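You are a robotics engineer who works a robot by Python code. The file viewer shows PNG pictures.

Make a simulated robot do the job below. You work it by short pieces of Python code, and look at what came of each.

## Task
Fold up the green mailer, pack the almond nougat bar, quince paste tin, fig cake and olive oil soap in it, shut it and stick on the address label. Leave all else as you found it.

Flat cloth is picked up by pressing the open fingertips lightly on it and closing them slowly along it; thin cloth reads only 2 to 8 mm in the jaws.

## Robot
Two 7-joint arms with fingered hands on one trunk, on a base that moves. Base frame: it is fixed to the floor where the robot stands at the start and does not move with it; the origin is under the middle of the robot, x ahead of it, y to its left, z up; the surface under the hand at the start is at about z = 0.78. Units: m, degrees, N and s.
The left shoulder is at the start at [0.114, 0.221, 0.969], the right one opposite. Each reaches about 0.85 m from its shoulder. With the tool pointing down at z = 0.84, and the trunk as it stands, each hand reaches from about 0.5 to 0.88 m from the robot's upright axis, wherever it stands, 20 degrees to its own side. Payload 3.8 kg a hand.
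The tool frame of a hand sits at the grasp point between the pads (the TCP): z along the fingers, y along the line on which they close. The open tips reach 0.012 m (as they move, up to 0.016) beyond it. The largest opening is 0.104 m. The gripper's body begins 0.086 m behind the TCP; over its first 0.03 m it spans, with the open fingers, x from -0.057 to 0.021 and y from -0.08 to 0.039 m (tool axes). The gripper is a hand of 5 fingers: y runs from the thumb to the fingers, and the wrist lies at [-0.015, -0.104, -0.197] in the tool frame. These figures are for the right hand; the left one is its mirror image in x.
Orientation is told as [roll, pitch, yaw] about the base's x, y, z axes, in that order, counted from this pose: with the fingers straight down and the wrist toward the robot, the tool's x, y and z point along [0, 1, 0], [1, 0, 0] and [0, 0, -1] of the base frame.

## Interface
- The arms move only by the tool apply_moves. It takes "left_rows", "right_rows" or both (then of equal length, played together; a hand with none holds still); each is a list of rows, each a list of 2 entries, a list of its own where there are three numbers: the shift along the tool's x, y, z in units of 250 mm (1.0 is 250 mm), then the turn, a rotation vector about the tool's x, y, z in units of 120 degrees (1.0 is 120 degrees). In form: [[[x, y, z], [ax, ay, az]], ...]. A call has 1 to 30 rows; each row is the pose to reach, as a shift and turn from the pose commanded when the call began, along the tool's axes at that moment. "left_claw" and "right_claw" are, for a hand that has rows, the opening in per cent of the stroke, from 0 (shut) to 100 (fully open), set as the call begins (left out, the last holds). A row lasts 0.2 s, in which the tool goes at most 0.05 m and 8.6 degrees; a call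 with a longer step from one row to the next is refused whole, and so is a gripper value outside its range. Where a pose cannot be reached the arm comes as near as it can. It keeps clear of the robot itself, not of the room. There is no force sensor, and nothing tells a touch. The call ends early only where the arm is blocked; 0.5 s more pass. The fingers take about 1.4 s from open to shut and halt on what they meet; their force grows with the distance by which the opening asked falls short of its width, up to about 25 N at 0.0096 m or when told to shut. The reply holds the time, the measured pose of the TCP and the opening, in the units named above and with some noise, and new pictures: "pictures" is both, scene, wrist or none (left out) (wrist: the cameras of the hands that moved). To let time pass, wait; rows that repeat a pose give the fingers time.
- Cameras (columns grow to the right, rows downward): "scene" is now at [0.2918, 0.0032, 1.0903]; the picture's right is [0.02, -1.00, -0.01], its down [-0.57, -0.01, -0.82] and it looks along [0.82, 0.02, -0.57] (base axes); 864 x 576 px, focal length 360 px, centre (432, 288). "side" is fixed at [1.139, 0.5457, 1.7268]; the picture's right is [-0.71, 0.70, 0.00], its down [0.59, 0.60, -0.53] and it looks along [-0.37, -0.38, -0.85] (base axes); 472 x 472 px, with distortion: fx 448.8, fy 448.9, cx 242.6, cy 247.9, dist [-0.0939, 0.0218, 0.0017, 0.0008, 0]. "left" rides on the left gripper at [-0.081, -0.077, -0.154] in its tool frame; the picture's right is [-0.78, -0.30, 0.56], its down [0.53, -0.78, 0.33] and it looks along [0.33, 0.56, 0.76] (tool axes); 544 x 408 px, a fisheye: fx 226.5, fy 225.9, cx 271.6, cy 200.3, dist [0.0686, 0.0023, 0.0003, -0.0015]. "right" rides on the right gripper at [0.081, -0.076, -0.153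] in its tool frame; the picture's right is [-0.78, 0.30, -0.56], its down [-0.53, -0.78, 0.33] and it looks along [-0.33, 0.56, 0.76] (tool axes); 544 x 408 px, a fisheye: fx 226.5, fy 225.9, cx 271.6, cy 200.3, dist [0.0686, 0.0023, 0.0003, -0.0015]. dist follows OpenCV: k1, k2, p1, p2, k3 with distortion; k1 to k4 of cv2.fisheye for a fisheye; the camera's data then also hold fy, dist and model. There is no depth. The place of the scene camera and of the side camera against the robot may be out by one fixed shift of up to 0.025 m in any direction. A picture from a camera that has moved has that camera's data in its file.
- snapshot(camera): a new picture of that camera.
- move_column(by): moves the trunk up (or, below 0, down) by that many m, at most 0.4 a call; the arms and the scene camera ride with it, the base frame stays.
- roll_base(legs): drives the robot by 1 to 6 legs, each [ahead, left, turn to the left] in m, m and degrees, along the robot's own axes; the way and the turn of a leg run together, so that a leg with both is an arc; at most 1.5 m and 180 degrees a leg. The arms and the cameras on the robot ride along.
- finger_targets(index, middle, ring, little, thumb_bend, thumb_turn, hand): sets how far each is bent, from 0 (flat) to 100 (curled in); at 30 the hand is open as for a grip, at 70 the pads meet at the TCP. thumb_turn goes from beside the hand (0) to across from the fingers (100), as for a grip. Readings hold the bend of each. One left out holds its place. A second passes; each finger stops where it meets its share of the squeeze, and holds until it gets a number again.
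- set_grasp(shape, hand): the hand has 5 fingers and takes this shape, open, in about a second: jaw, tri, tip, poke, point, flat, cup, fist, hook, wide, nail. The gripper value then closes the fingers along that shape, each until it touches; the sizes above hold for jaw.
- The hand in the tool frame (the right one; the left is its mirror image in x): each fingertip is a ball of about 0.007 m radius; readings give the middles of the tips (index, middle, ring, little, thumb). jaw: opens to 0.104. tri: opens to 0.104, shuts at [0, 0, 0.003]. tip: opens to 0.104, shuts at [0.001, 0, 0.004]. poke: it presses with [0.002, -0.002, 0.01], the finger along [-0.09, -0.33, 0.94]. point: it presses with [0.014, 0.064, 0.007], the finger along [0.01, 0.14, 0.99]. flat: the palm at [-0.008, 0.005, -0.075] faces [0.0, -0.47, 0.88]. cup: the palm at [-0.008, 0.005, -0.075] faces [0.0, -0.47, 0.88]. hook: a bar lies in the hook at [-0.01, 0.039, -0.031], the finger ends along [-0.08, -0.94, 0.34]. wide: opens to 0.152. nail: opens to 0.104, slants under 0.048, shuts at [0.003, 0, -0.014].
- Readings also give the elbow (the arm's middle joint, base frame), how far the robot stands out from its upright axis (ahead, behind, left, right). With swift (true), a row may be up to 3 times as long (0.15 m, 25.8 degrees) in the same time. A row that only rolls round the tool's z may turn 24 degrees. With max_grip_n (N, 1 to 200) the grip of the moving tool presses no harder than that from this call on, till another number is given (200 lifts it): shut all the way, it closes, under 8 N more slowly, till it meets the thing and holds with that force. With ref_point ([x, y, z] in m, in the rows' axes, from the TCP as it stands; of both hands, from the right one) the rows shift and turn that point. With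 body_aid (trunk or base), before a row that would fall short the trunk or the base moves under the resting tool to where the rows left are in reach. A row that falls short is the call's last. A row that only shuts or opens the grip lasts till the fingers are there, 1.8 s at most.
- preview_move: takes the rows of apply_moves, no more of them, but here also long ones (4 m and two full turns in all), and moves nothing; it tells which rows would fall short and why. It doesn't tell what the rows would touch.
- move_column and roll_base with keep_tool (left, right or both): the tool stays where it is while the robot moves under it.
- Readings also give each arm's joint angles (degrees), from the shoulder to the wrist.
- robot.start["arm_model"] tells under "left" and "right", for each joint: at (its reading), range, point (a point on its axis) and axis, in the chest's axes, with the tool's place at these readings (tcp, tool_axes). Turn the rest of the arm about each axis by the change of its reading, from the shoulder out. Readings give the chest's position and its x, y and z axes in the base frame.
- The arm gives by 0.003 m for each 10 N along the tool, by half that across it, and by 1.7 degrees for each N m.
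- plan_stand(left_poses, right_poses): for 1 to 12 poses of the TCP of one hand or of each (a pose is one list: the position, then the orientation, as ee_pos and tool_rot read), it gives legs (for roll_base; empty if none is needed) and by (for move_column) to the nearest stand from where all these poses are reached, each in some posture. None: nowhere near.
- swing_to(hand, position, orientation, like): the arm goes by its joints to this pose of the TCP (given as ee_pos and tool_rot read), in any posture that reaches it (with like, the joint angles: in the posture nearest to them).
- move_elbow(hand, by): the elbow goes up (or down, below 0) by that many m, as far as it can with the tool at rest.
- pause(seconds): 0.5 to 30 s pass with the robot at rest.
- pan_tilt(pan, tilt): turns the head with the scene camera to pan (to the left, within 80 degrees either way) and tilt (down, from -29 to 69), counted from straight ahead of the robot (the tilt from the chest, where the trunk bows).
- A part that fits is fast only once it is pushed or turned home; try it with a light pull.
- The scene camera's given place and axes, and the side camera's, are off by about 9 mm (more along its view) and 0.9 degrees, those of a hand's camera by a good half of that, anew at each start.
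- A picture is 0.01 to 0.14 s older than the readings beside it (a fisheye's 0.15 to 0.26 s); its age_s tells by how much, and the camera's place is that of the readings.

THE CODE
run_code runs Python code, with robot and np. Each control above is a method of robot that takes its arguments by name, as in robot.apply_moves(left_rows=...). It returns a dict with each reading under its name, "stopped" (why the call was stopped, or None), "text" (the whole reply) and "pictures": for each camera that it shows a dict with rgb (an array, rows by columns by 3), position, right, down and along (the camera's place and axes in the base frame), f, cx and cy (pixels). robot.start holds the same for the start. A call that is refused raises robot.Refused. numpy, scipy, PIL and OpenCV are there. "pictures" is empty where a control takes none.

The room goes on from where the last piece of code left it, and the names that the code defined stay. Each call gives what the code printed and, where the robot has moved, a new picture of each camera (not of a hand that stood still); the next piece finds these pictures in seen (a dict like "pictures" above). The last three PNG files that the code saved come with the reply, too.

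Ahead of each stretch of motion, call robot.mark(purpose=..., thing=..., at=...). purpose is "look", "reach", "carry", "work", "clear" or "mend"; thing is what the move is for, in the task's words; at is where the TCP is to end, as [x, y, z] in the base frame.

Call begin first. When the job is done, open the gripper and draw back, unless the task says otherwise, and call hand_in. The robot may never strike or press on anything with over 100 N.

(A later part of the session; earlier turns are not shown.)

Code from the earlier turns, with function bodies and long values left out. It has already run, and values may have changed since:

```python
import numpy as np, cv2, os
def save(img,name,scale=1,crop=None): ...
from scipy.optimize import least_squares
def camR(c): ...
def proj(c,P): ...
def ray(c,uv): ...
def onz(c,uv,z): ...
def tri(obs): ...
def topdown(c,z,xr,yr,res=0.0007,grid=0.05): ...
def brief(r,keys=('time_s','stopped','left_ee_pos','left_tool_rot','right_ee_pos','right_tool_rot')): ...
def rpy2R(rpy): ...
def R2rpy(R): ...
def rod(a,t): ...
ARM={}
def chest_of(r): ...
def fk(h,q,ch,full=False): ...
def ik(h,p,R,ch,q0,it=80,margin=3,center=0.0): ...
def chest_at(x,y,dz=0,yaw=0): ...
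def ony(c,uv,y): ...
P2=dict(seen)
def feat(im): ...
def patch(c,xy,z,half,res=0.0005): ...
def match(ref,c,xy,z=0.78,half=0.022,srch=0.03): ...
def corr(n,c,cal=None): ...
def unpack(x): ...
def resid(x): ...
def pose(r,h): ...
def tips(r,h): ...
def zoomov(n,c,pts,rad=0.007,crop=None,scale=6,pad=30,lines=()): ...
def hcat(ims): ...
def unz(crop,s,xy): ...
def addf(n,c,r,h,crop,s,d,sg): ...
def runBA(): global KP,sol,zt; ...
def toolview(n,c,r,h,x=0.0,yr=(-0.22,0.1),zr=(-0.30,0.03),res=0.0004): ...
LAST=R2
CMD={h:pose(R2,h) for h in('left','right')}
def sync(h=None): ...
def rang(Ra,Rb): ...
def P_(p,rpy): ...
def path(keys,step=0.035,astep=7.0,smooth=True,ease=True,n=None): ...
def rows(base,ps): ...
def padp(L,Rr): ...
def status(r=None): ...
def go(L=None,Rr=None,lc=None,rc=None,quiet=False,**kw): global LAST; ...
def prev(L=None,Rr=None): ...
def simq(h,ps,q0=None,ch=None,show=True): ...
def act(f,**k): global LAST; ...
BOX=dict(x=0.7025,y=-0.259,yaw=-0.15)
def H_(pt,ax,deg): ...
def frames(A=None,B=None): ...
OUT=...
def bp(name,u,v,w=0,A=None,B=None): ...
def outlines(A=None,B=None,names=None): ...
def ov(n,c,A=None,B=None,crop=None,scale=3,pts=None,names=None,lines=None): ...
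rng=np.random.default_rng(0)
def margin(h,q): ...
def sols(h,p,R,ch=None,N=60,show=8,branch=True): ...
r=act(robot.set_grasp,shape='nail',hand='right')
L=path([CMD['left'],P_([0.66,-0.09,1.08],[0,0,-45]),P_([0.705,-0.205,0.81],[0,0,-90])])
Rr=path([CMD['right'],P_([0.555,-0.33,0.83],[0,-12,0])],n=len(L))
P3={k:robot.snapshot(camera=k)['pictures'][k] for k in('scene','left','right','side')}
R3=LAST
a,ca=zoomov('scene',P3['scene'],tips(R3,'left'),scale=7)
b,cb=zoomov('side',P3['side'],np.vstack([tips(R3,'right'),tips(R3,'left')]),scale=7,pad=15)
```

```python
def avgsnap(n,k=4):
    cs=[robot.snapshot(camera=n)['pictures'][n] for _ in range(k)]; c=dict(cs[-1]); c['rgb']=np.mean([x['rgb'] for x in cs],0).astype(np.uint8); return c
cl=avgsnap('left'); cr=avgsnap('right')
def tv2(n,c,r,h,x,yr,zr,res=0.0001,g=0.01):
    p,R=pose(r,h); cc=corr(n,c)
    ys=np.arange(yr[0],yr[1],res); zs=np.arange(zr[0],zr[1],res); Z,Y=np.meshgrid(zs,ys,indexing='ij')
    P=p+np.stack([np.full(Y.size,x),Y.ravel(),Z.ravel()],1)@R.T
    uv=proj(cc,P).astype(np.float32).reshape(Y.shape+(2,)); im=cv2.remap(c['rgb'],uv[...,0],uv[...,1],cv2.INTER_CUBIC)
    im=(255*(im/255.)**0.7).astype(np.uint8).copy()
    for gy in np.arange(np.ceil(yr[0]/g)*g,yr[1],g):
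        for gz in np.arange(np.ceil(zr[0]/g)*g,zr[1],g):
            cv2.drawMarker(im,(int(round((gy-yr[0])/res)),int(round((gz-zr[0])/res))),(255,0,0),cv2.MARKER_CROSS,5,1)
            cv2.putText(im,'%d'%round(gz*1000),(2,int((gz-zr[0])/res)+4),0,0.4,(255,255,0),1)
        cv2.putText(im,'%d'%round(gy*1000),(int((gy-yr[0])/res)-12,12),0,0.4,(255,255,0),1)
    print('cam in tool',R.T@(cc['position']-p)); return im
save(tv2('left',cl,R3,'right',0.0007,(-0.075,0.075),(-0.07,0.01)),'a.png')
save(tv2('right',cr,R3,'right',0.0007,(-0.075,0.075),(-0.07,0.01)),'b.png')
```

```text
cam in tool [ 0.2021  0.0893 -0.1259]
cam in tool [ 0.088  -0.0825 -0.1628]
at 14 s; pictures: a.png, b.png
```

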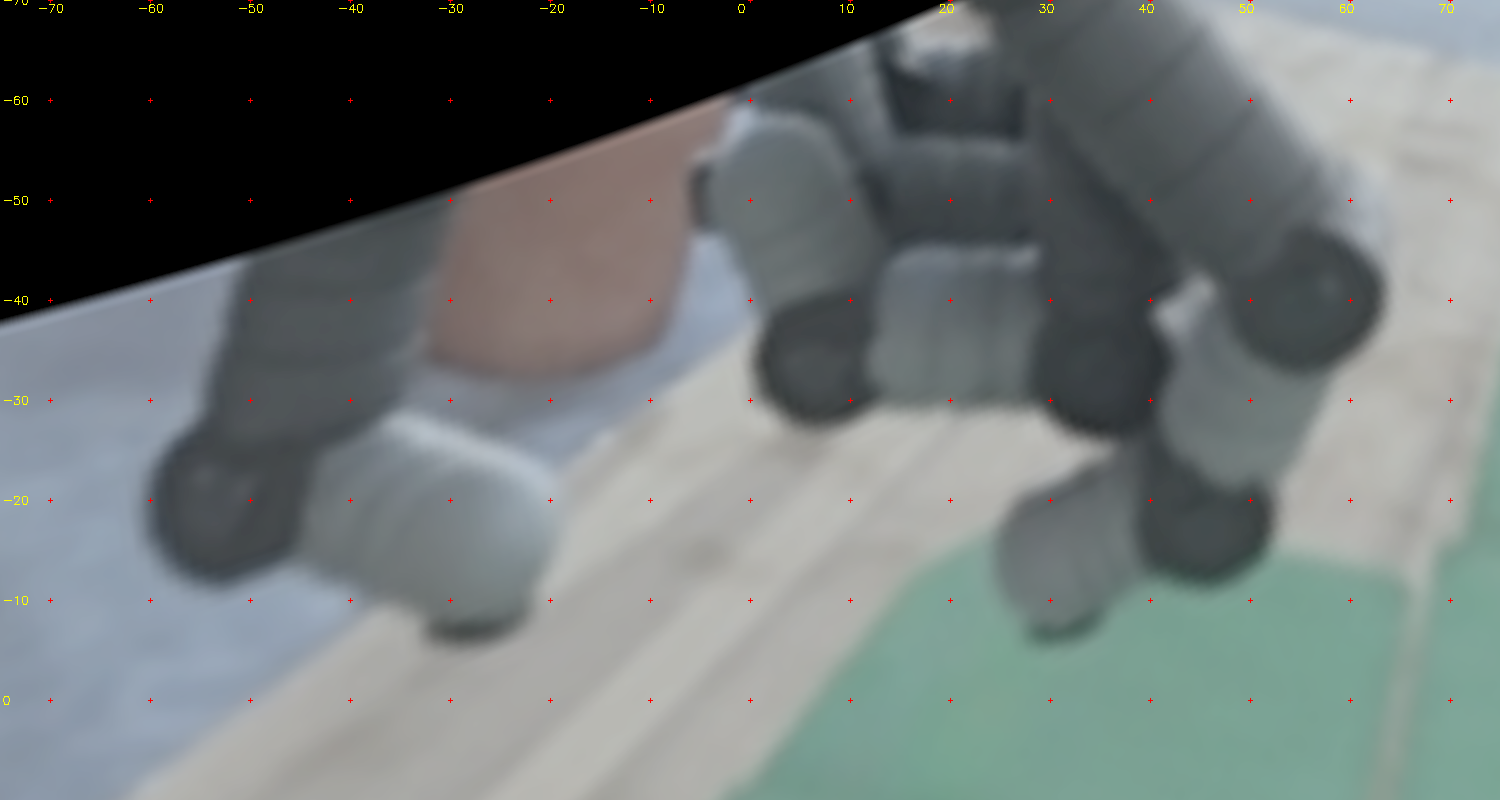

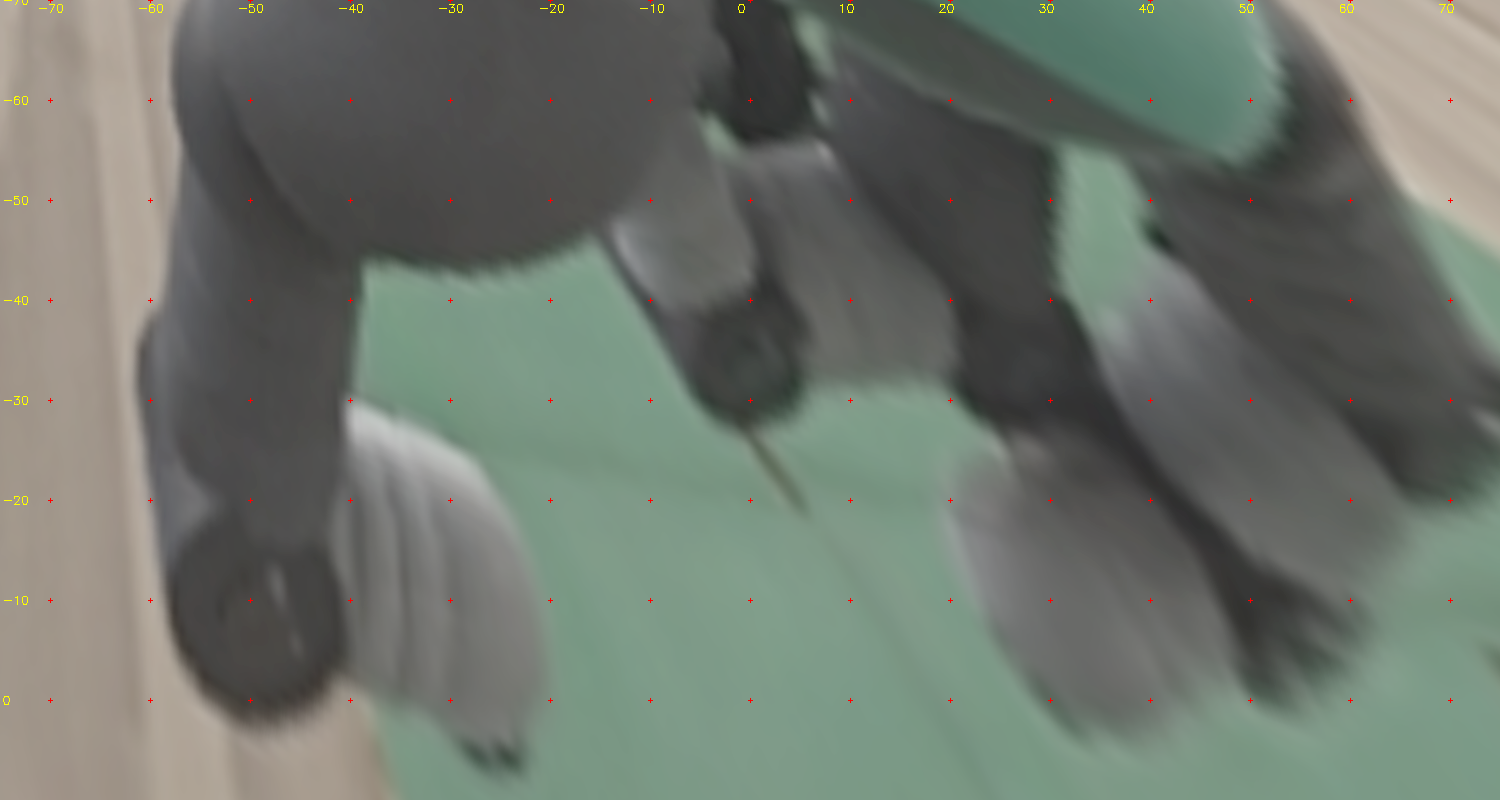

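```python
def at(pt_tool,world,R):
    R=rpy2R(R) if np.ndim(R)==1 else R
    return (np.array(world,float)-R@np.array(pt_tool),R)
TH=np.array([0.0008,-0.0306,-0.0151])
L=path([CMD['left'],P_([0.705,-0.215,0.800],[0.5,0,-90]),P_([0.705,-0.215,0.7905],[0.5,0,-90])],step=0.005)
Rr=path([CMD['right'],at(TH,[0.527,-0.32,0.80],[0,-12,-5]),at(TH,[0.528,-0.32,0.7890],[0,-12,-5])],step=0.008)
prev(L,Rr)
robot.mark(purpose="reach",thing="green mailer's front wall",at=Rr[-1][0].tolist())
go(L,Rr); print(tips(LAST,'left'),tips(LAST,'right')[[0,4]],LAST['right_fingertips'][4],LAST['left_fingertips'])
```

```text
every row is in reach
left fingertips at the last pose, as now bent (base frame): [[0.698, -0.271, 0.789], [0.715, -0.272, 0.789], [0.732, -0.273, 0.793], [0.747, -0.27, 0.812], [0.704, -0.154, 0.791]]
right fingertips at the last pose, as now bent (base frame): [[0.586, -0.323, 0.801], [0.546, -0.33, 0.826], [0.54, -0.344, 0.833], [0.536, -0.356, 0.84], [0.528, -0.318, 0.79]]
NOTE ["left joints allow a turn about the tool's z of: [60.0, -180.0]", "right joints allow a turn about the tool's z of: [300.0, 0.0]"]
left [ 0.7043 -0.2122  0.7925] [0.5, -0.4, -90.1] err mm [-0.7  2.8  2. ] 0.4deg w 0.1032 jaw q [ 48.  24. -50.  74.  78. -70. -62.]
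right [ 0.5603 -0.3232  0.7793] [0.1, -12.1, -5.0] err mm [-0.6  0.5 -1.3] 0.1deg w 0.0443 nail q [  93.   18. -140.  124. -164.   86.  -40.]
t 15.9 stopped None
[[ 0.698  -0.2699  0.7908]
 [ 0.7148 -0.271   0.7889]
 [ 0.7315 -0.2726  0.7932]
 [ 0.7468 -0.2695  0.8119]
 [ 0.7047 -0.153   0.7905]] [[ 0.5853 -0.3249  0.799 ]
 [ 0.5274 -0.3195  0.7877]] [0.0008, -0.0306, -0.0151] [[-0.0062, 0.0577, 0.002], [0.0106, 0.0588, 0.0041], [0.0273, 0.0604, 0.0], [0.0428, 0.0574, -0.0186], [0.0003, -0.0592, 0.0016]]
at 16 s; pictures: scene, right, left, side
```

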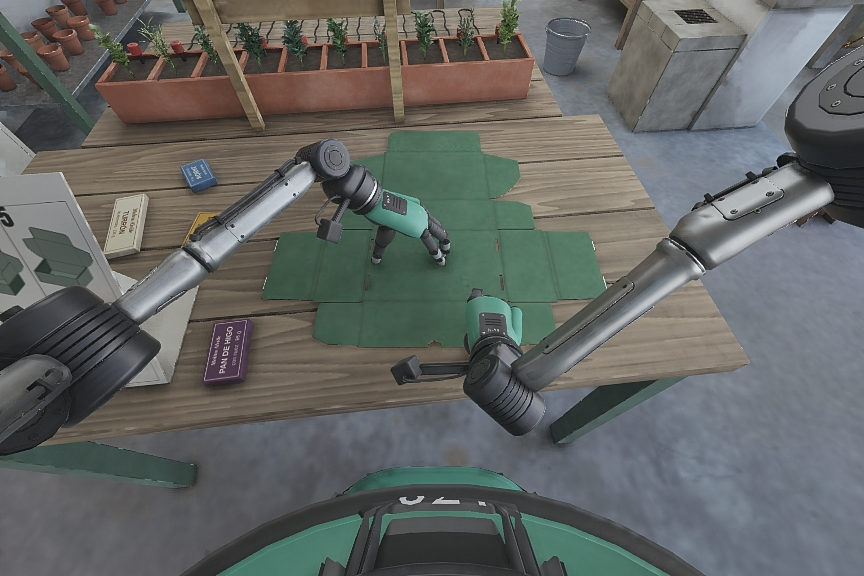

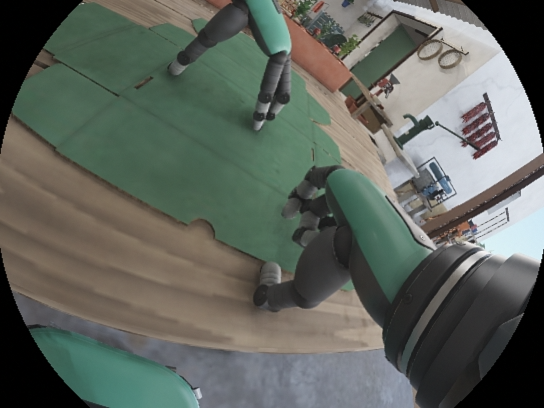

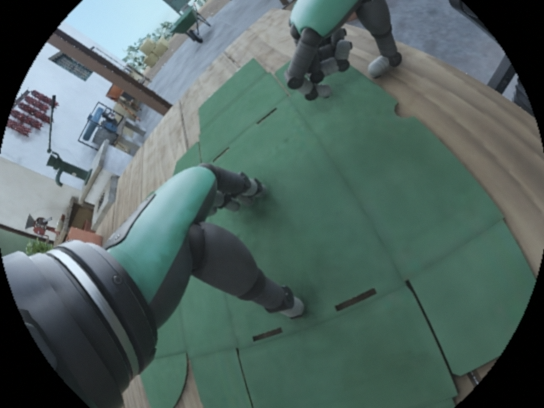

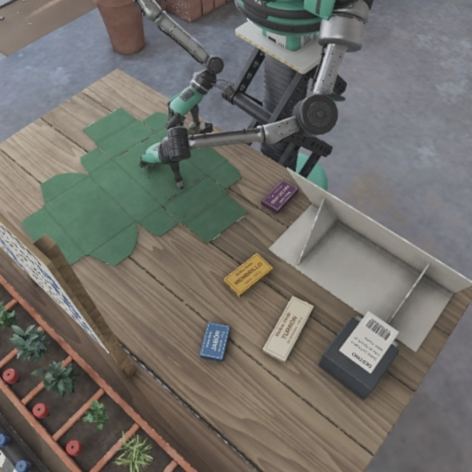

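```python
r=robot.snapshot(camera='left'); print(r.keys()); print(r['text'])
cl=avgsnap('left'); cr=avgsnap('right')
def wview(n,c,o,eu,ev,ur,vr,res=0.0001,g=0.01,gam=0.7):
    cc=corr(n,c); us=np.arange(ur[0],ur[1],res); vs=np.arange(vr[1],vr[0],-res); V,U=np.meshgrid(vs,us,indexing='ij')
    P=np.array(o,float)+np.outer(U.ravel(),eu)+np.outer(V.ravel(),ev)
    uv=proj(cc,P).astype(np.float32).reshape(U.shape+(2,)); im=cv2.remap(c['rgb'],uv[...,0],uv[...,1],cv2.INTER_CUBIC)
    im=(255*(im/255.)**gam).astype(np.uint8).copy()
    for gu in np.arange(np.ceil(ur[0]/g)*g,ur[1],g):
        for gv in np.arange(np.ceil(vr[0]/g)*g,vr[1],g):
            cv2.drawMarker(im,(int(round((gu-ur[0])/res)),int(round((vr[1]-gv)/res))),(255,0,0),cv2.MARKER_CROSS,5,1)
            cv2.putText(im,'%d'%round(gv*1000),(2,int((vr[1]-gv)/res)+4),0,0.4,(255,255,0),1)
        cv2.putText(im,'%d'%round(gu*1000),(int((gu-ur[0])/res)-12,12),0,0.4,(255,255,0),1)
    return im
save(hcat([wview('left',cl,[0,-0.3195,0],[1,0,0],[0,0,1],(0.49,0.56),(0.765,0.82)),wview('right',cr,[0,-0.3195,0],[1,0,0],[0,0,1],(0.49,0.56),(0.765,0.82))]),'a.png')
Rr=[CMD['right']]; r=prev(None,Rr)
```

```text
dict_keys(['stopped', 'text', 'taken', 'pictures'])
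taken
every row is in reach
right fingertips at the last pose, as now bent (base frame): [[0.586, -0.323, 0.801], [0.546, -0.33, 0.826], [0.54, -0.344, 0.833], [0.536, -0.356, 0.84], [0.528, -0.318, 0.79]]
at 16 s; pictures: scene, side, a.png
```

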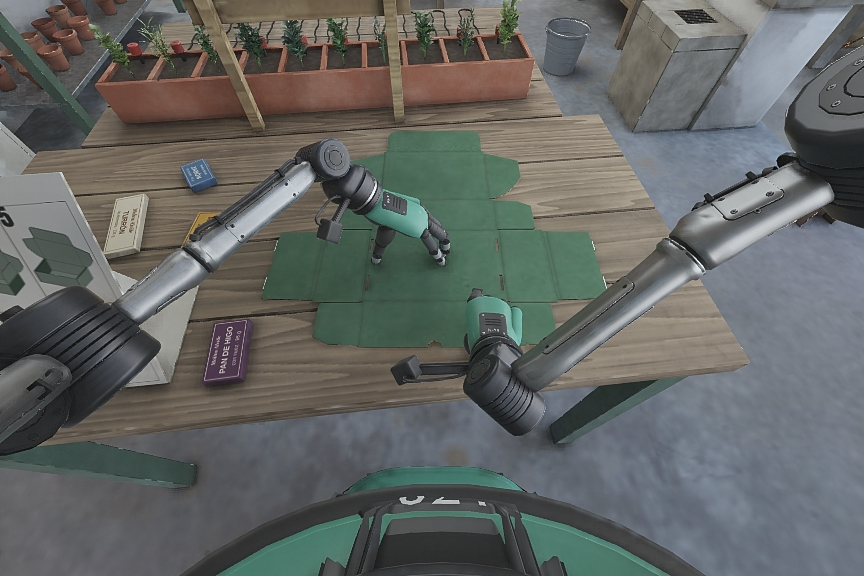

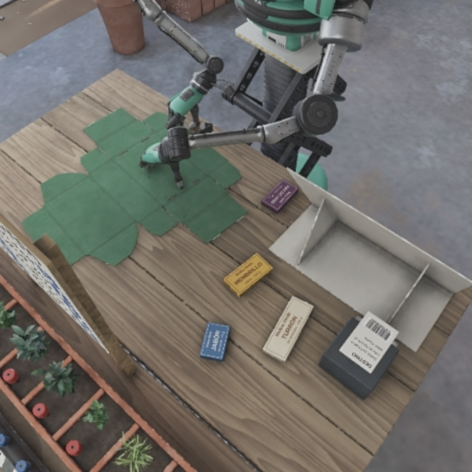

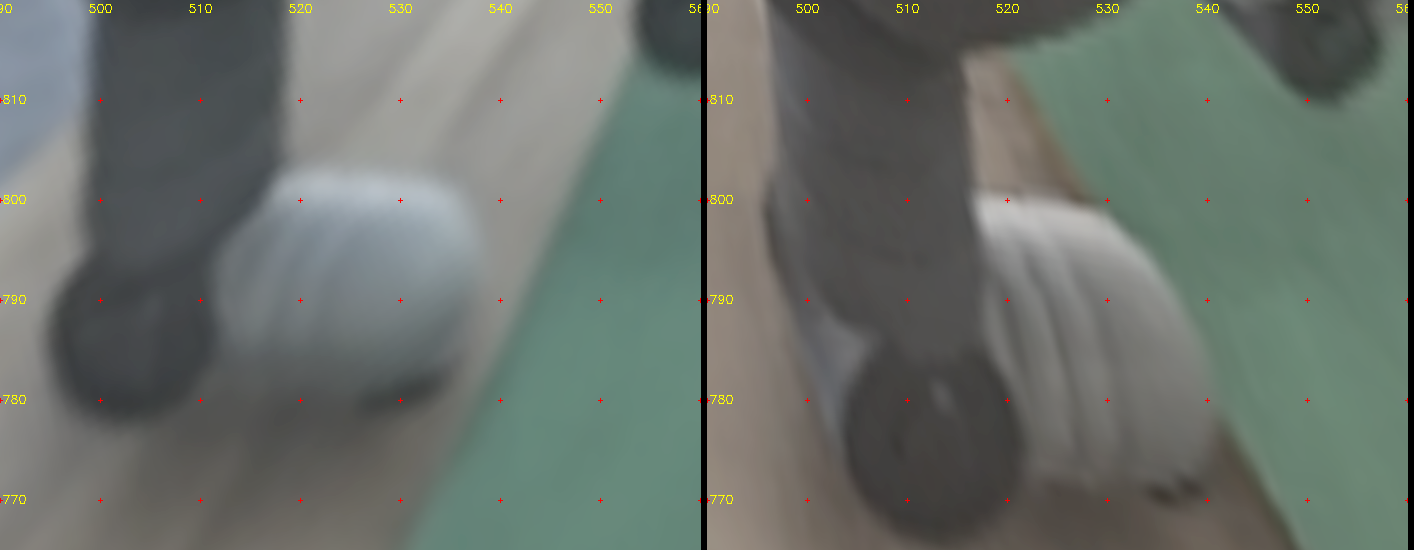

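```python
def quick(n,c,crop,scale): 
    x0,y0,x1,y1=crop; im=cv2.resize(c['rgb'][y0:y1,x0:x1],None,fx=scale,fy=scale,interpolation=cv2.INTER_CUBIC); return (255*(im/255.)**0.8).astype(np.uint8)
robot.mark(purpose="work",thing="green mailer's front wall",at=at(TH,[0.533,-0.32,0.787],[0,-6,-5])[0].tolist())
Rr=path([CMD['right'],at(TH,[0.529,-0.32,0.7885],[0,-6,-5]),at(TH,[0.533,-0.32,0.7870],[0,-6,-5])],step=0.002,astep=3)
go(None,Rr); print(tips(LAST,'right')[[0,4]],LAST['right_fingertips'][4],LAST['right_bend'])
cl=avgsnap('left'); cr=avgsnap('right')
save(hcat([wview('left',cl,[0,-0.3195,0],[1,0,0],[0,0,1],(0.49,0.56),(0.765,0.82)),wview('right',cr,[0,-0.3195,0],[1,0,0],[0,0,1],(0.49,0.56),(0.765,0.82))]),'a.png')
```

```text
NOTE ["right joints allow a turn about the tool's z of: [310.0, -10.0]"]
left [ 0.7042 -0.2119  0.7923] [0.5, -0.4, -90.1] err mm [-0.8  3.1  1.8] 0.4deg w 0.1036 jaw q [ 48.  24. -50.  74.  78. -70. -62.]
right [ 0.564  -0.3225  0.7768] [0.0, -6.3, -5.0] err mm [-0.8  1.1  1.6] 0.3deg w 0.0443 nail q [  95.   20. -138.  123. -159.   79.  -44.]
t 17.3 stopped None
[[ 0.5908 -0.3243  0.7939]
 [ 0.5321 -0.3189  0.7885]] [0.0008, -0.0306, -0.0151] [62.0, 93.0, 95.0, 96.0, 41.0, 100.0]
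at 17 s; pictures: scene, right, side, a.png
```

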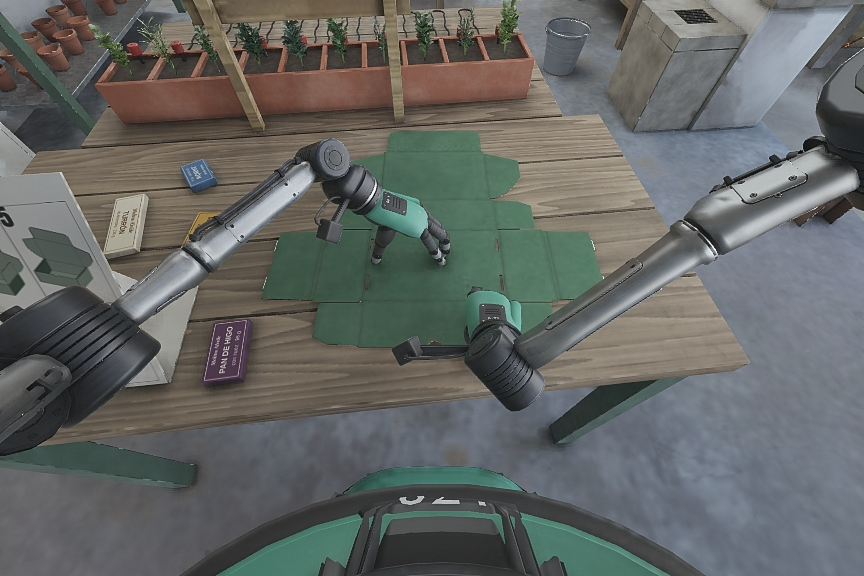

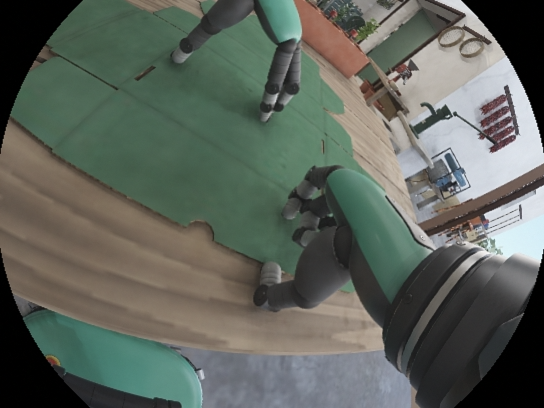

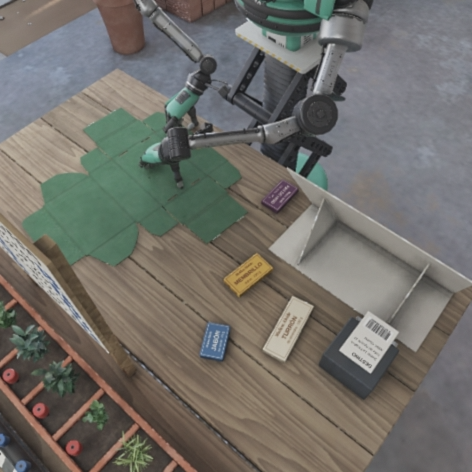

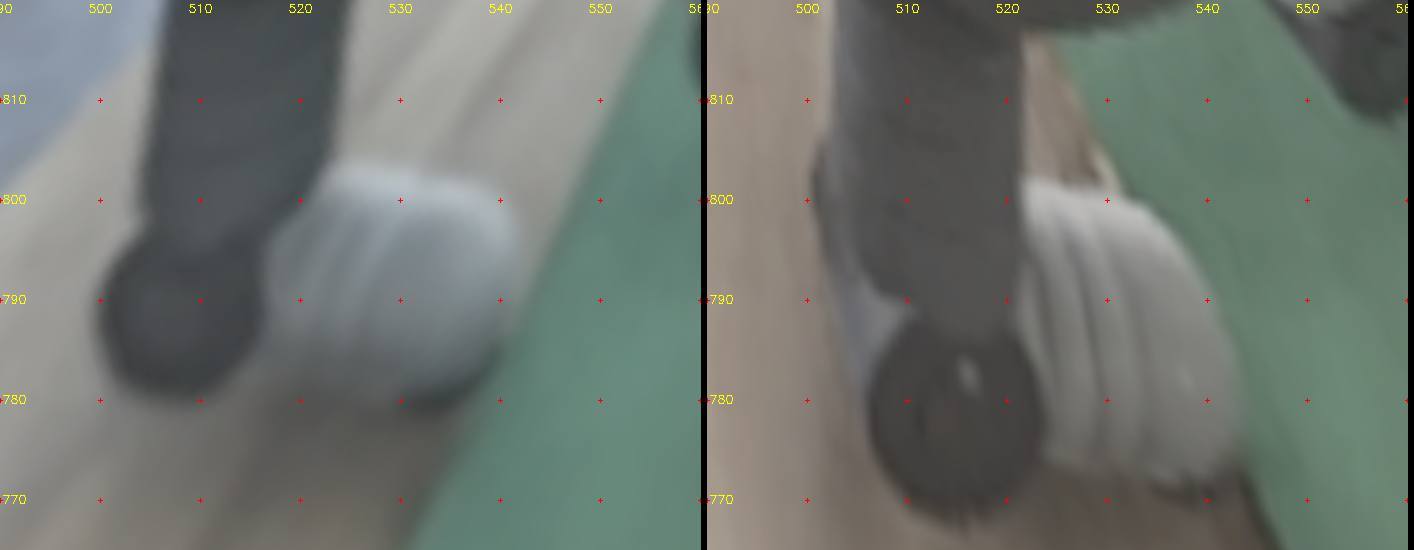

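```python
def rotpose(ps,pt,ax,deg,frac=1.0,ref=None):
    Rm=rod(np.array(ax,float),np.radians(deg)); pt=np.array(pt,float)
    if ref is None: return (pt+Rm@(ps[0]-pt),Rm@ps[1])
    w=pt+Rm@(ps[0]+ps[1]@ref-pt); Rn=rod(np.array(ax,float),np.radians(deg*frac))@ps[1]; return (w-Rn@ref,Rn)
Rr=path([CMD['right'],at(TH,[0.535,-0.32,0.7885],[0,-6,-5]),at(TH,[0.5395,-0.32,0.7885],[0,-6,-5])],step=0.002)
go(None,Rr); print(tips(LAST,'right')[[0,4]],LAST['right_fingertips'][4],LAST['right_bend'])
cl=avgsnap('left'); cr=avgsnap('right')
a=hcat([wview('left',cl,[0,-0.3195,0],[1,0,0],[0,0,1],(0.50,0.57),(0.765,0.82)),wview('right',cr,[0,-0.3195,0],[1,0,0],[0,0,1],(0.50,0.57),(0.765,0.82))])
st=CMD['right']; HF=np.array([0.6235,-0.32,0.782])
Rr=[rotpose(st,HF,[0,1,0],d) for d in (1,2.5,4.5,7,10)]
go(None,Rr); print(tips(LAST,'right')[[0,4]],LAST['right_fingertips'][4],LAST['right_bend'])
cl=avgsnap('left'); cr=avgsnap('right')
b=hcat([wview('left',cl,[0,-0.3195,0],[1,0,0],[0,0,1],(0.50,0.57),(0.775,0.83)),wview('right',cr,[0,-0.3195,0],[1,0,0],[0,0,1],(0.50,0.57),(0.775,0.83))])
save(np.vstack([a[:,:1400],b[:,:1400]]),'a.png')
save(hcat([ov('right',cr,crop=(0,0,400,330),scale=2),ov('left',cl,crop=(140,0,544,408),scale=2)]),'b.png')
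```

```text
NOTE ["right joints allow a turn about the tool's z of: [310.0, -10.0]"]
left [ 0.7039 -0.2125  0.7922] [0.5, -0.4, -90.1] err mm [-1.1  2.5  1.7] 0.4deg w 0.1039 jaw q [ 48.  24. -50.  74.  78. -70. -62.]
right [ 0.5697 -0.3228  0.7787] [0.0, -6.3, -4.9] err mm [-1.6  0.8  2. ] 0.3deg w 0.0437 nail q [  96.   20. -138.  122. -158.   78.  -45.]
t 18.8 stopped None
[[ 0.5965 -0.3246  0.7958]
 [ 0.5383 -0.3194  0.7896]] [0.0007, -0.0302, -0.0143] [62.0, 93.0, 95.0, 96.0, 40.0, 100.0]
NOTE ["right joints allow a turn about the tool's z of: [280.0, -60.0]"]
left [ 0.7042 -0.2144  0.7934] [0.5, -0.4, -90.1] err mm [-0.8  0.6  2.9] 0.4deg w 0.1037 jaw q [ 48.  24. -50.  74.  78. -70. -62.]
right [ 0.5707 -0.3218  0.7866] [-0.9, 3.8, -5.3] err mm [-0.5  1.8  0.8] 0.4deg w 0.0445 nail q [ 100.   23. -135.  121. -145.   68.  -54.]
t 20.3 stopped None
[[ 0.6001 -0.3238  0.7987]
 [ 0.5421 -0.3172  0.8038]] [0.0017, -0.03, -0.0153] [62.0, 93.0, 95.0, 96.0, 41.0, 100.0]
right crop (0, 0, 400, 330) scale 2
left crop (140, 0, 544, 408) scale 2
at 20 s; pictures: scene, right, side, a.png, b.png
```

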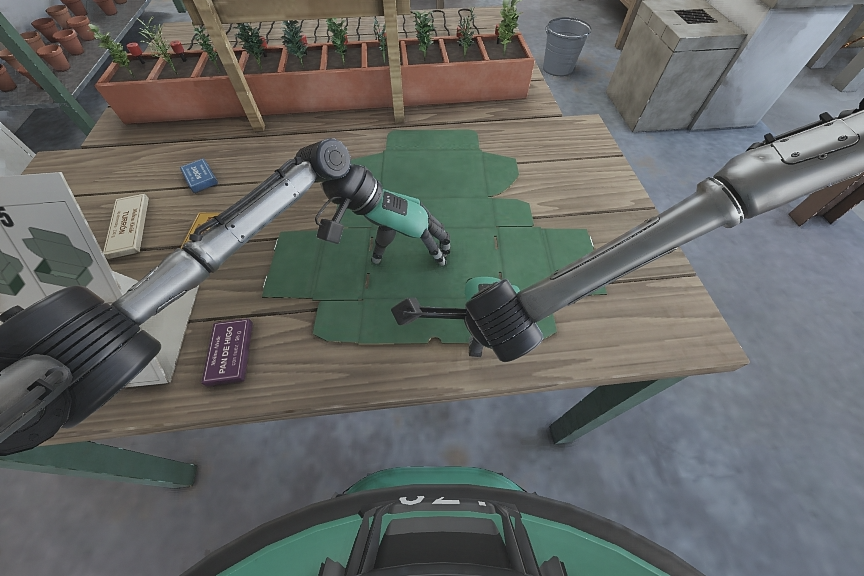

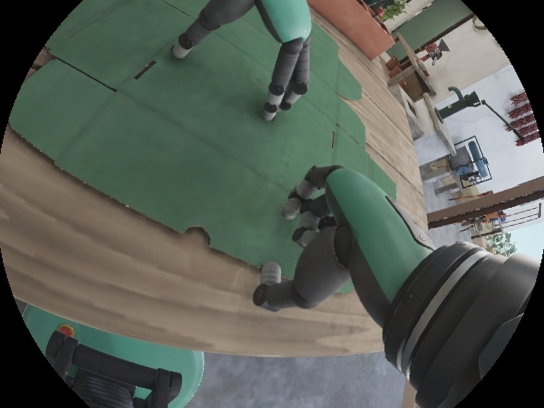

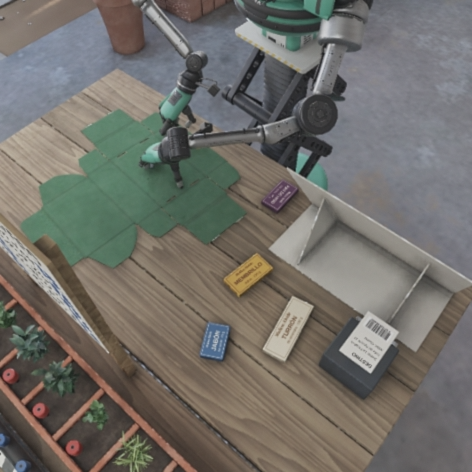

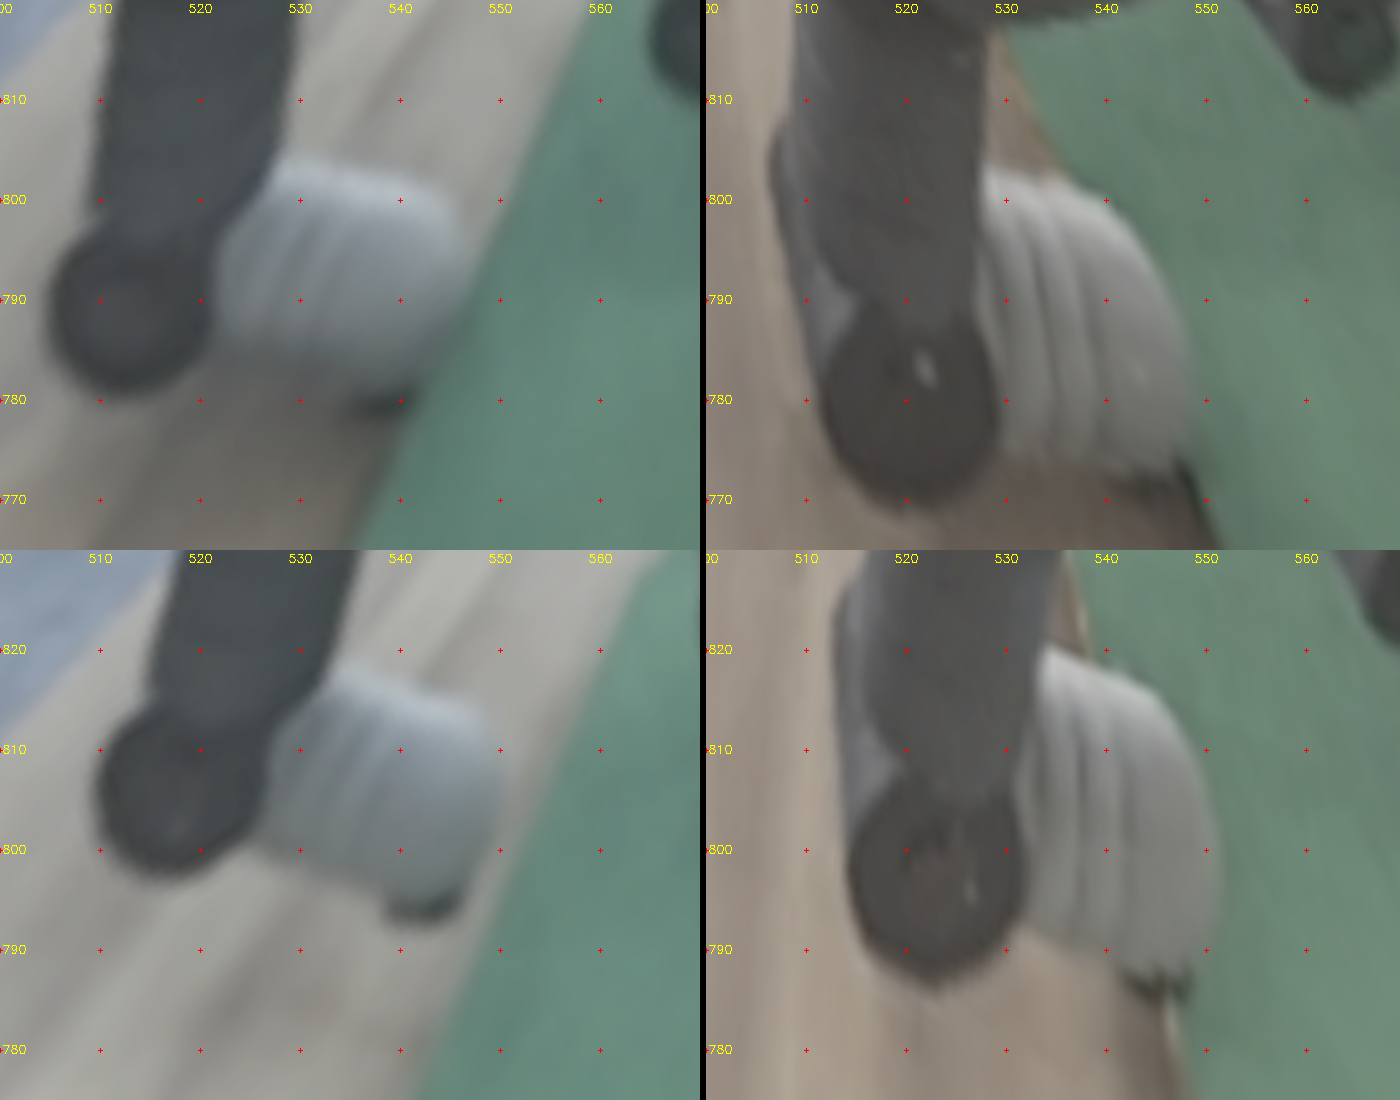

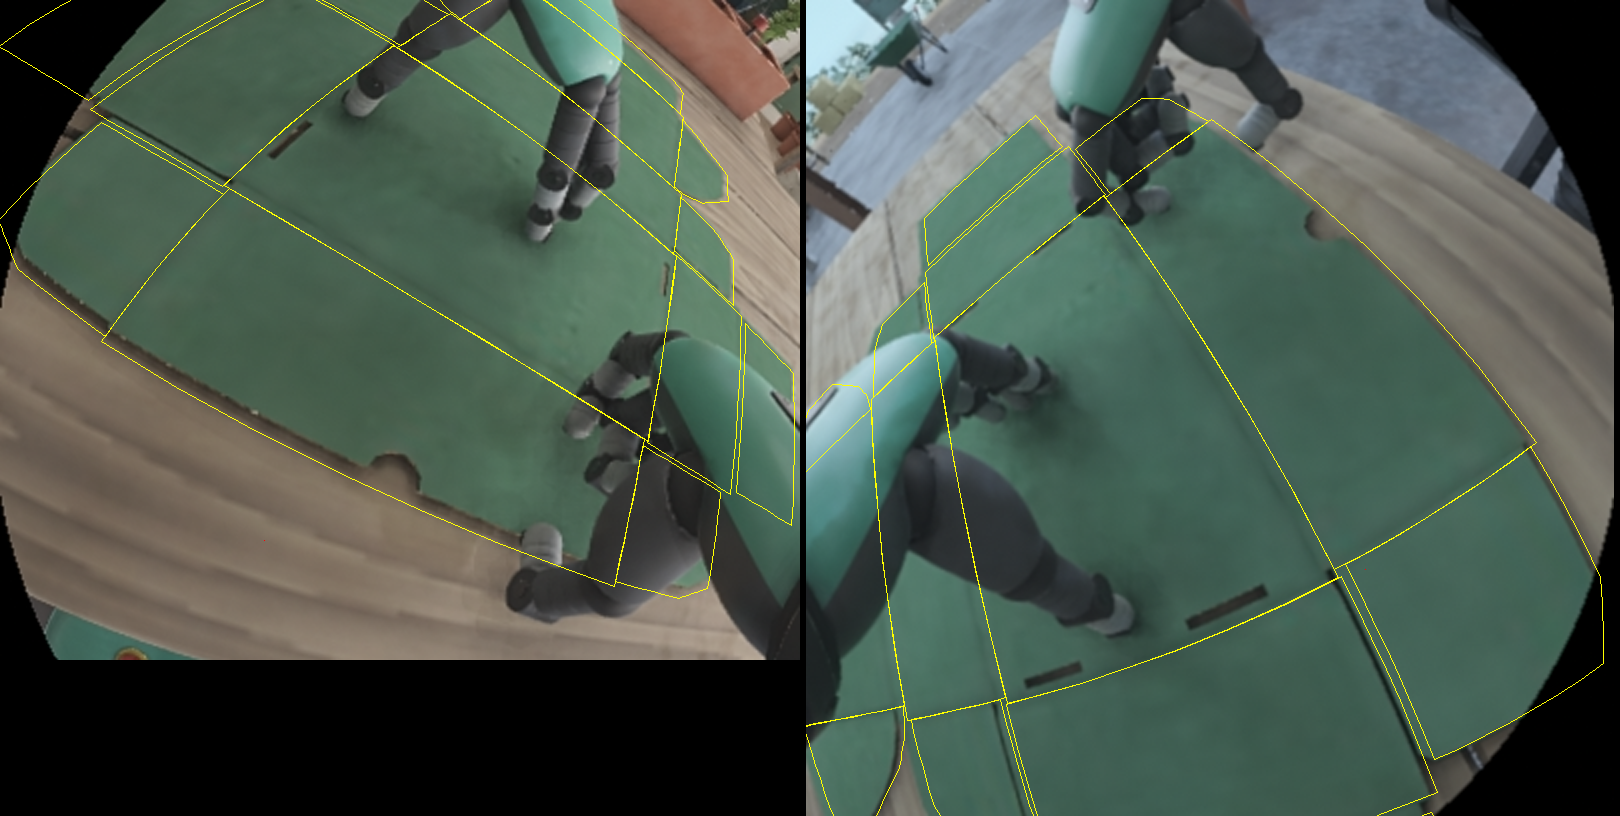

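```python
REF=corr('scene',P2['scene']); BOX0=dict(BOX)
def green(im):
    f=im.astype(np.float32); return (f[...,1]-f[...,0])/(f.sum(2)+30)
def fitflat(cams,names,A=None,B0=None,iters=4):
    B=dict(B0 or BOX)
    segs=[]
    for k in names:
        o=OUT[k]
        for i in range(len(o)):
            a,b=np.array(o[i]),np.array(o[(i+1)%len(o)]); Ln=np.linalg.norm(b-a)
            for t in np.arange(0.006,Ln-0.005,0.008): segs.append((k,a+(b-a)*t/Ln,(b-a)/Ln))
    def pts(B,off=0):
        T=frames(A,B); return np.array([(T[k]@np.array([p[0]+off*d[0],p[1]+off*d[1],0.0003,1]))[:3] for k,p,d in segs])
    from scipy.ndimage import map_coordinates
    for it in range(iters):
        obs=[]
        for n,c in cams:
            cc=corr(n,c); G=cv2.GaussianBlur(green(c['rgb']),(0,0),0.7); u=proj(cc,pts(B)); t=proj(cc,pts(B,0.002))-u; t/=np.linalg.norm(t,axis=1)[:,None]; nn=np.stack([-t[:,1],t[:,0]],1)
            w=12 if it==0 else 4; s=np.arange(-w-2,w+2.01,0.25); ids=[]; tg=[]
            Rr_=c['rgb'][...,0].astype(float)-c['rgb'][...,2]
            for i in range(len(u)):
                q=u[i]+np.outer(s,nn[i])
                if q.min()<1 or q[:,0].max()>G.shape[1]-2 or q[:,1].max()>G.shape[0]-2: continue
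                g=map_coordinates(G,[q[:,1],q[:,0]],order=1); lo,hi=min(g[0],g[-1]),max(g[0],g[-1])
                if hi<0.07 or lo>-0.015: continue
                m=(lo+hi)/2; cr=np.where((g[:-1]-m)*(g[1:]-m)<0)[0]
                if len(cr)!=1: continue
                ids.append(i); tg.append(q[cr[0]]+nn[i]*0.125)
            if ids: obs.append((cc,np.array(ids),np.array(tg),nn[ids]))
        def f(x):
            Pq=pts({**B,'x':x[0],'y':x[1],'yaw':x[2]}); return np.concatenate([((proj(cc,Pq[i])-tg)*nn).sum(1) for cc,i,tg,nn in obs])
        s_=least_squares(f,[B['x'],B['y'],B['yaw']],loss='cauchy',f_scale=0.7,x_scale=[.001,.001,.2]); B.update(x=s_.x[0],y=s_.x[1],yaw=s_.x[2])
    print({k:round(v,4) for k,v in B.items()},'n',len(s_.fun),'med %.2f'%np.median(np.abs(s_.fun))); return B
ALLP=list(OUT)
fitflat([('scene',P2['scene'])],ALLP); fitflat([('side',P2['side'])],ALLP)
cs=avgsnap('scene',2); cd=avgsnap('side',2)
b1=fitflat([('scene',cs)],ALLP); fitflat([('side',cd)],ALLP); b2=fitflat([('left',cl)],ALLP); b3=fitflat([('right',cr)],ALLP)
prev([CMD['left']],[CMD['right']]); print(tips(LAST,'left'))
```

```text
{'x': np.float64(0.7023), 'y': np.float64(-0.2583), 'yaw': np.float64(-0.0685)} n 238 med 0.13
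{'x': np.float64(0.701), 'y': np.float64(-0.2588), 'yaw': np.float64(-0.0172)} n 222 med 0.14
{'x': np.float64(0.7083), 'y': np.float64(-0.2574), 'yaw': np.float64(0.328)} n 170 med 0.15
{'x': np.float64(0.7062), 'y': np.float64(-0.2582), 'yaw': np.float64(0.3961)} n 191 med 0.14
Traceback (most recent call last):
  File "code24", line 38, in <module>
    b1=fitflat([('scene',cs)],ALLP); fitflat([('side',cd)],ALLP); b2=fitflat([('left',cl)],ALLP); b3=fitflat([('right',cr)],ALLP)
                                                                     ~~~~~~~^^^^^^^^^^^^^^^^^^^^
  File "code24", line 33, in fitflat
    s_=least_squares(f,[B['x'],B['y'],B['yaw']],loss='cauchy',f_scale=0.7,x_scale=[.001,.001,.2]); B.update(x=s_.x[0],y=s_.x[1],yaw=s_.x[2])
  File "code24", line 32, in f
    Pq=pts({**B,'x':x[0],'y':x[1],'yaw':x[2]}); return np.concatenate([((proj(cc,Pq[i])-tg)*nn).sum(1) for cc,i,tg,nn in obs])
                                                       ~~~~~~~~~~~~~~^^^^^^^^^^^^^^^^^^^^^^^^^^^^^^^^^^^^^^^^^^^^^^^^^^^^^^^^^
ValueError: need at least one array to concatenate
at 20 s; pictures: none, as the robot has not moved
```

```python
import inspect
BOX.update(x=0.708,y=-0.2578,yaw=0.35)
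robot.mark(purpose="mend",thing="green mailer's front wall",at=at(TH,[0.543,-0.32,0.7885],[0,-6,-5])[0].tolist())
L=path([CMD['left'],P_([0.705,-0.215,0.7860],[0.5,0,-90])],step=0.0015)
Rr=path([CMD['right'],at(TH,[0.534,-0.32,0.792],[0,-5,-5]),at(TH,[0.535,-0.32,0.7878],[0,-5,-5])],step=0.004,astep=4)
go(L,Rr); print(tips(LAST,'left'),LAST['left_bend']); print(tips(LAST,'right')[[0,4]],LAST['right_fingertips'][4],LAST['right_bend'])
Rr=path([CMD['right'],at(TH,[0.544,-0.32,0.7878],[0,-5,-5])],step=0.002,ease=False)
go(None,Rr); print(tips(LAST,'right')[[0,4]],LAST['right_fingertips'][4],LAST['right_bend'])
cl=avgsnap('left'); cr=avgsnap('right')
a=hcat([wview('left',cl,[0,-0.3195,0],[1,0,0],[0,0,1],(0.50,0.57),(0.765,0.82)),wview('right',cr,[0,-0.3195,0],[1,0,0],[0,0,1],(0.50,0.57),(0.765,0.82))])
save(a,'a.png'); fitflat([('scene',avgsnap('scene',2))],ALLP)
```

```text
NOTE ["left joints allow a turn about the tool's z of: [60.0, -180.0]", "right joints allow a turn about the tool's z of: [310.0, -10.0]"]
left [ 0.7041 -0.215   0.7933] [0.8, -1.3, -90.0] err mm [-0.9  0.   7.3] 1.3deg w 0.1039 jaw q [ 47.  24. -50.  74.  78. -70. -62.]
right [ 0.5644 -0.3206  0.7764] [-0.1, -5.2, -5.1] err mm [-2.2  3.   1. ] 0.2deg w 0.0445 nail q [  96.   20. -138.  122. -157.   78.  -45.]
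t 21.4 stopped None
[[ 0.6979 -0.2727  0.7925]
 [ 0.7158 -0.2728  0.7906]
 [ 0.7314 -0.2754  0.7951]
 [ 0.7466 -0.2719  0.8138]
 [ 0.7044 -0.1559  0.7904]] [30.0, 30.0, 30.0, 30.0, 30.0, 97.0]
[[ 0.5916 -0.3225  0.7929]
 [ 0.5334 -0.3161  0.7889]] [0.0017, -0.03, -0.0153] [62.0, 93.0, 95.0, 96.0, 41.0, 100.0]
NOTE ["right joints allow a turn about the tool's z of: [310.0, -10.0]"]
left [ 0.7037 -0.2146  0.7929] [0.7, -1.0, -89.9] err mm [-1.3  0.4  6.9] 1.0deg w 0.1039 jaw q [ 47.  24. -50.  74.  78. -69. -62.]
right [ 0.573  -0.3216  0.7771] [0.0, -5.1, -5.1] err mm [-2.6  2.   1.7] 0.1deg w 0.044 nail q [  96.   20. -138.  121. -157.   76.  -46.]
t 22.9 stopped None
[[ 0.6002 -0.3235  0.7936]
 [ 0.5408 -0.318   0.7882]] [0.0007, -0.0313, -0.0139] [62.0, 93.0, 95.0, 96.0, 40.0, 100.0]
{'x': np.float64(0.7086), 'y': np.float64(-0.2577), 'yaw': np.float64(0.451)} n 159 med 0.13
at 23 s; pictures: scene, right, side, a.png
```

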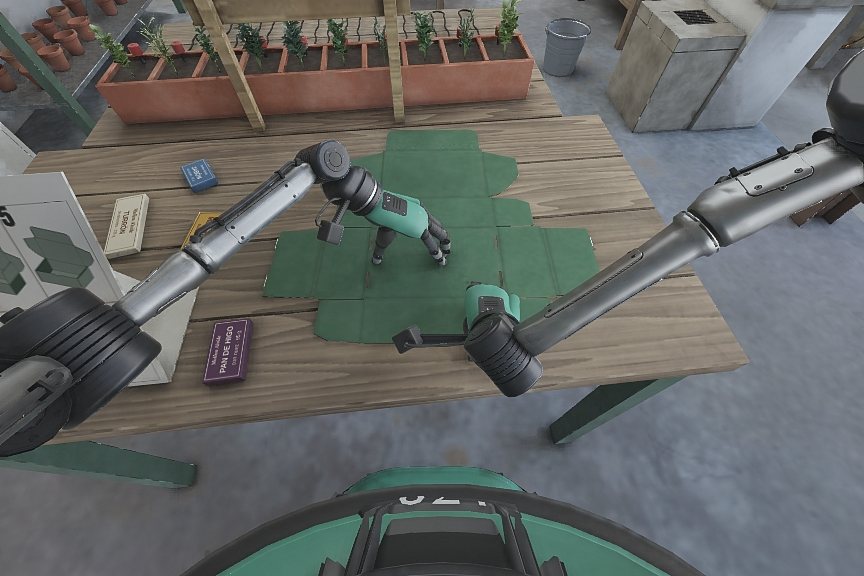

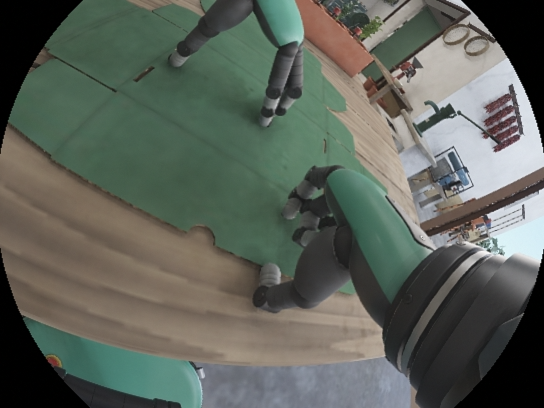

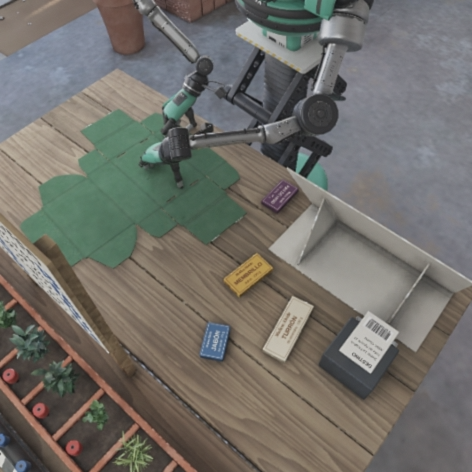

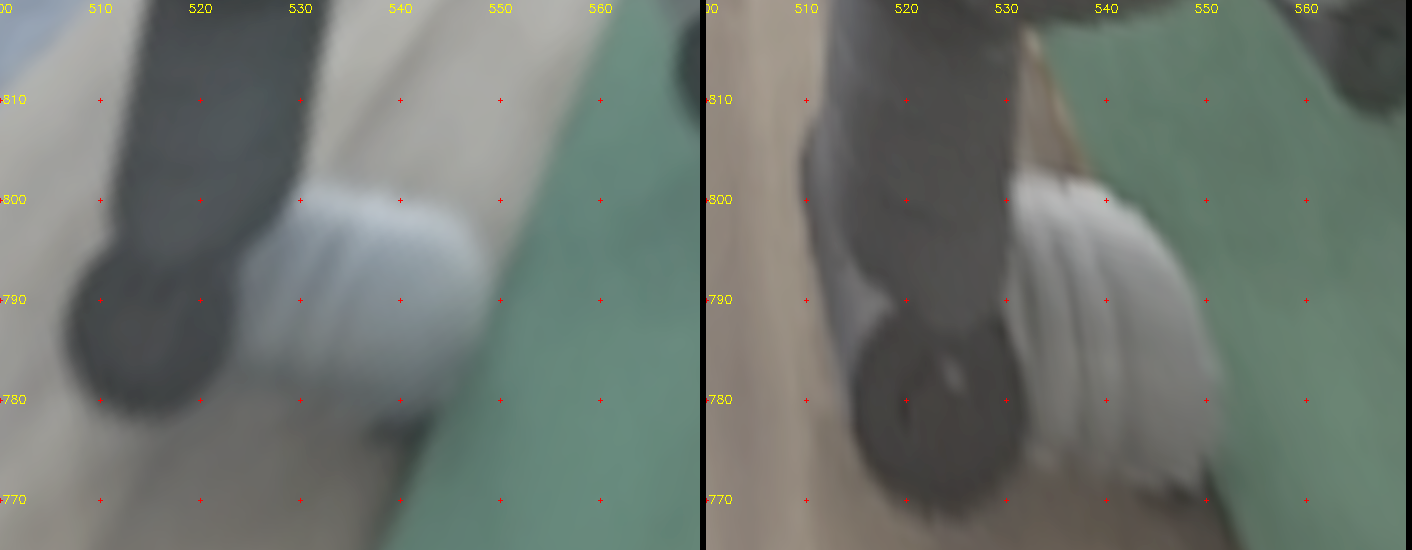

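```python
BOX.update(x=0.7086,y=-0.2577,yaw=0.45)
robot.mark(purpose="work",thing="green mailer's front wall",at=[0.575,-0.322,0.79])
st=CMD['right']; HF=bp('base',-.079,-0.062)
Rr=[rotpose(st,HF,[0,1,0],d,frac=0.3,ref=TH+np.array([0,0.004,0.008])) for d in (1,2.5,4.5,7,10)]
go(None,Rr); print(tips(LAST,'right')[[0,4]],LAST['right_fingertips'][4],LAST['right_bend'])
cl=avgsnap('left'); cr=avgsnap('right')
b=hcat([wview('left',cl,[0,-0.3195,0],[1,0,0],[0,0,1],(0.51,0.58),(0.775,0.83)),wview('right',cr,[0,-0.3195,0],[1,0,0],[0,0,1],(0.51,0.58),(0.775,0.83))])
save(b,'a.png')
save(hcat([ov('right',cr,crop=(0,0,400,330),scale=2),ov('left',cl,crop=(140,0,544,408),scale=2)]),'b.png')
```

```text
NOTE ["right joints allow a turn about the tool's z of: [290.0, -20.0]"]
left [ 0.7044 -0.2147  0.7928] [0.6, -1.0, -89.8] err mm [-0.6  0.3  6.8] 1.0deg w 0.1039 jaw q [ 47.  24. -50.  73.  78. -69. -62.]
right [ 0.5747 -0.3208  0.789 ] [-0.3, -2.2, -5.2] err mm [-1.5  2.8  0.8] 0.3deg w 0.0441 nail q [  99.   21. -136.  122. -152.   73.  -48.]
t 24.6 stopped None
[[ 0.6027 -0.3228  0.8041]
 [ 0.5455 -0.3171  0.8027]] [0.001, -0.0289, -0.0148] [62.0, 93.0, 95.0, 96.0, 41.0, 100.0]
right crop (0, 0, 400, 330) scale 2
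left crop (140, 0, 544, 408) scale 2
at 25 s; pictures: scene, right, side, a.png, b.png
```

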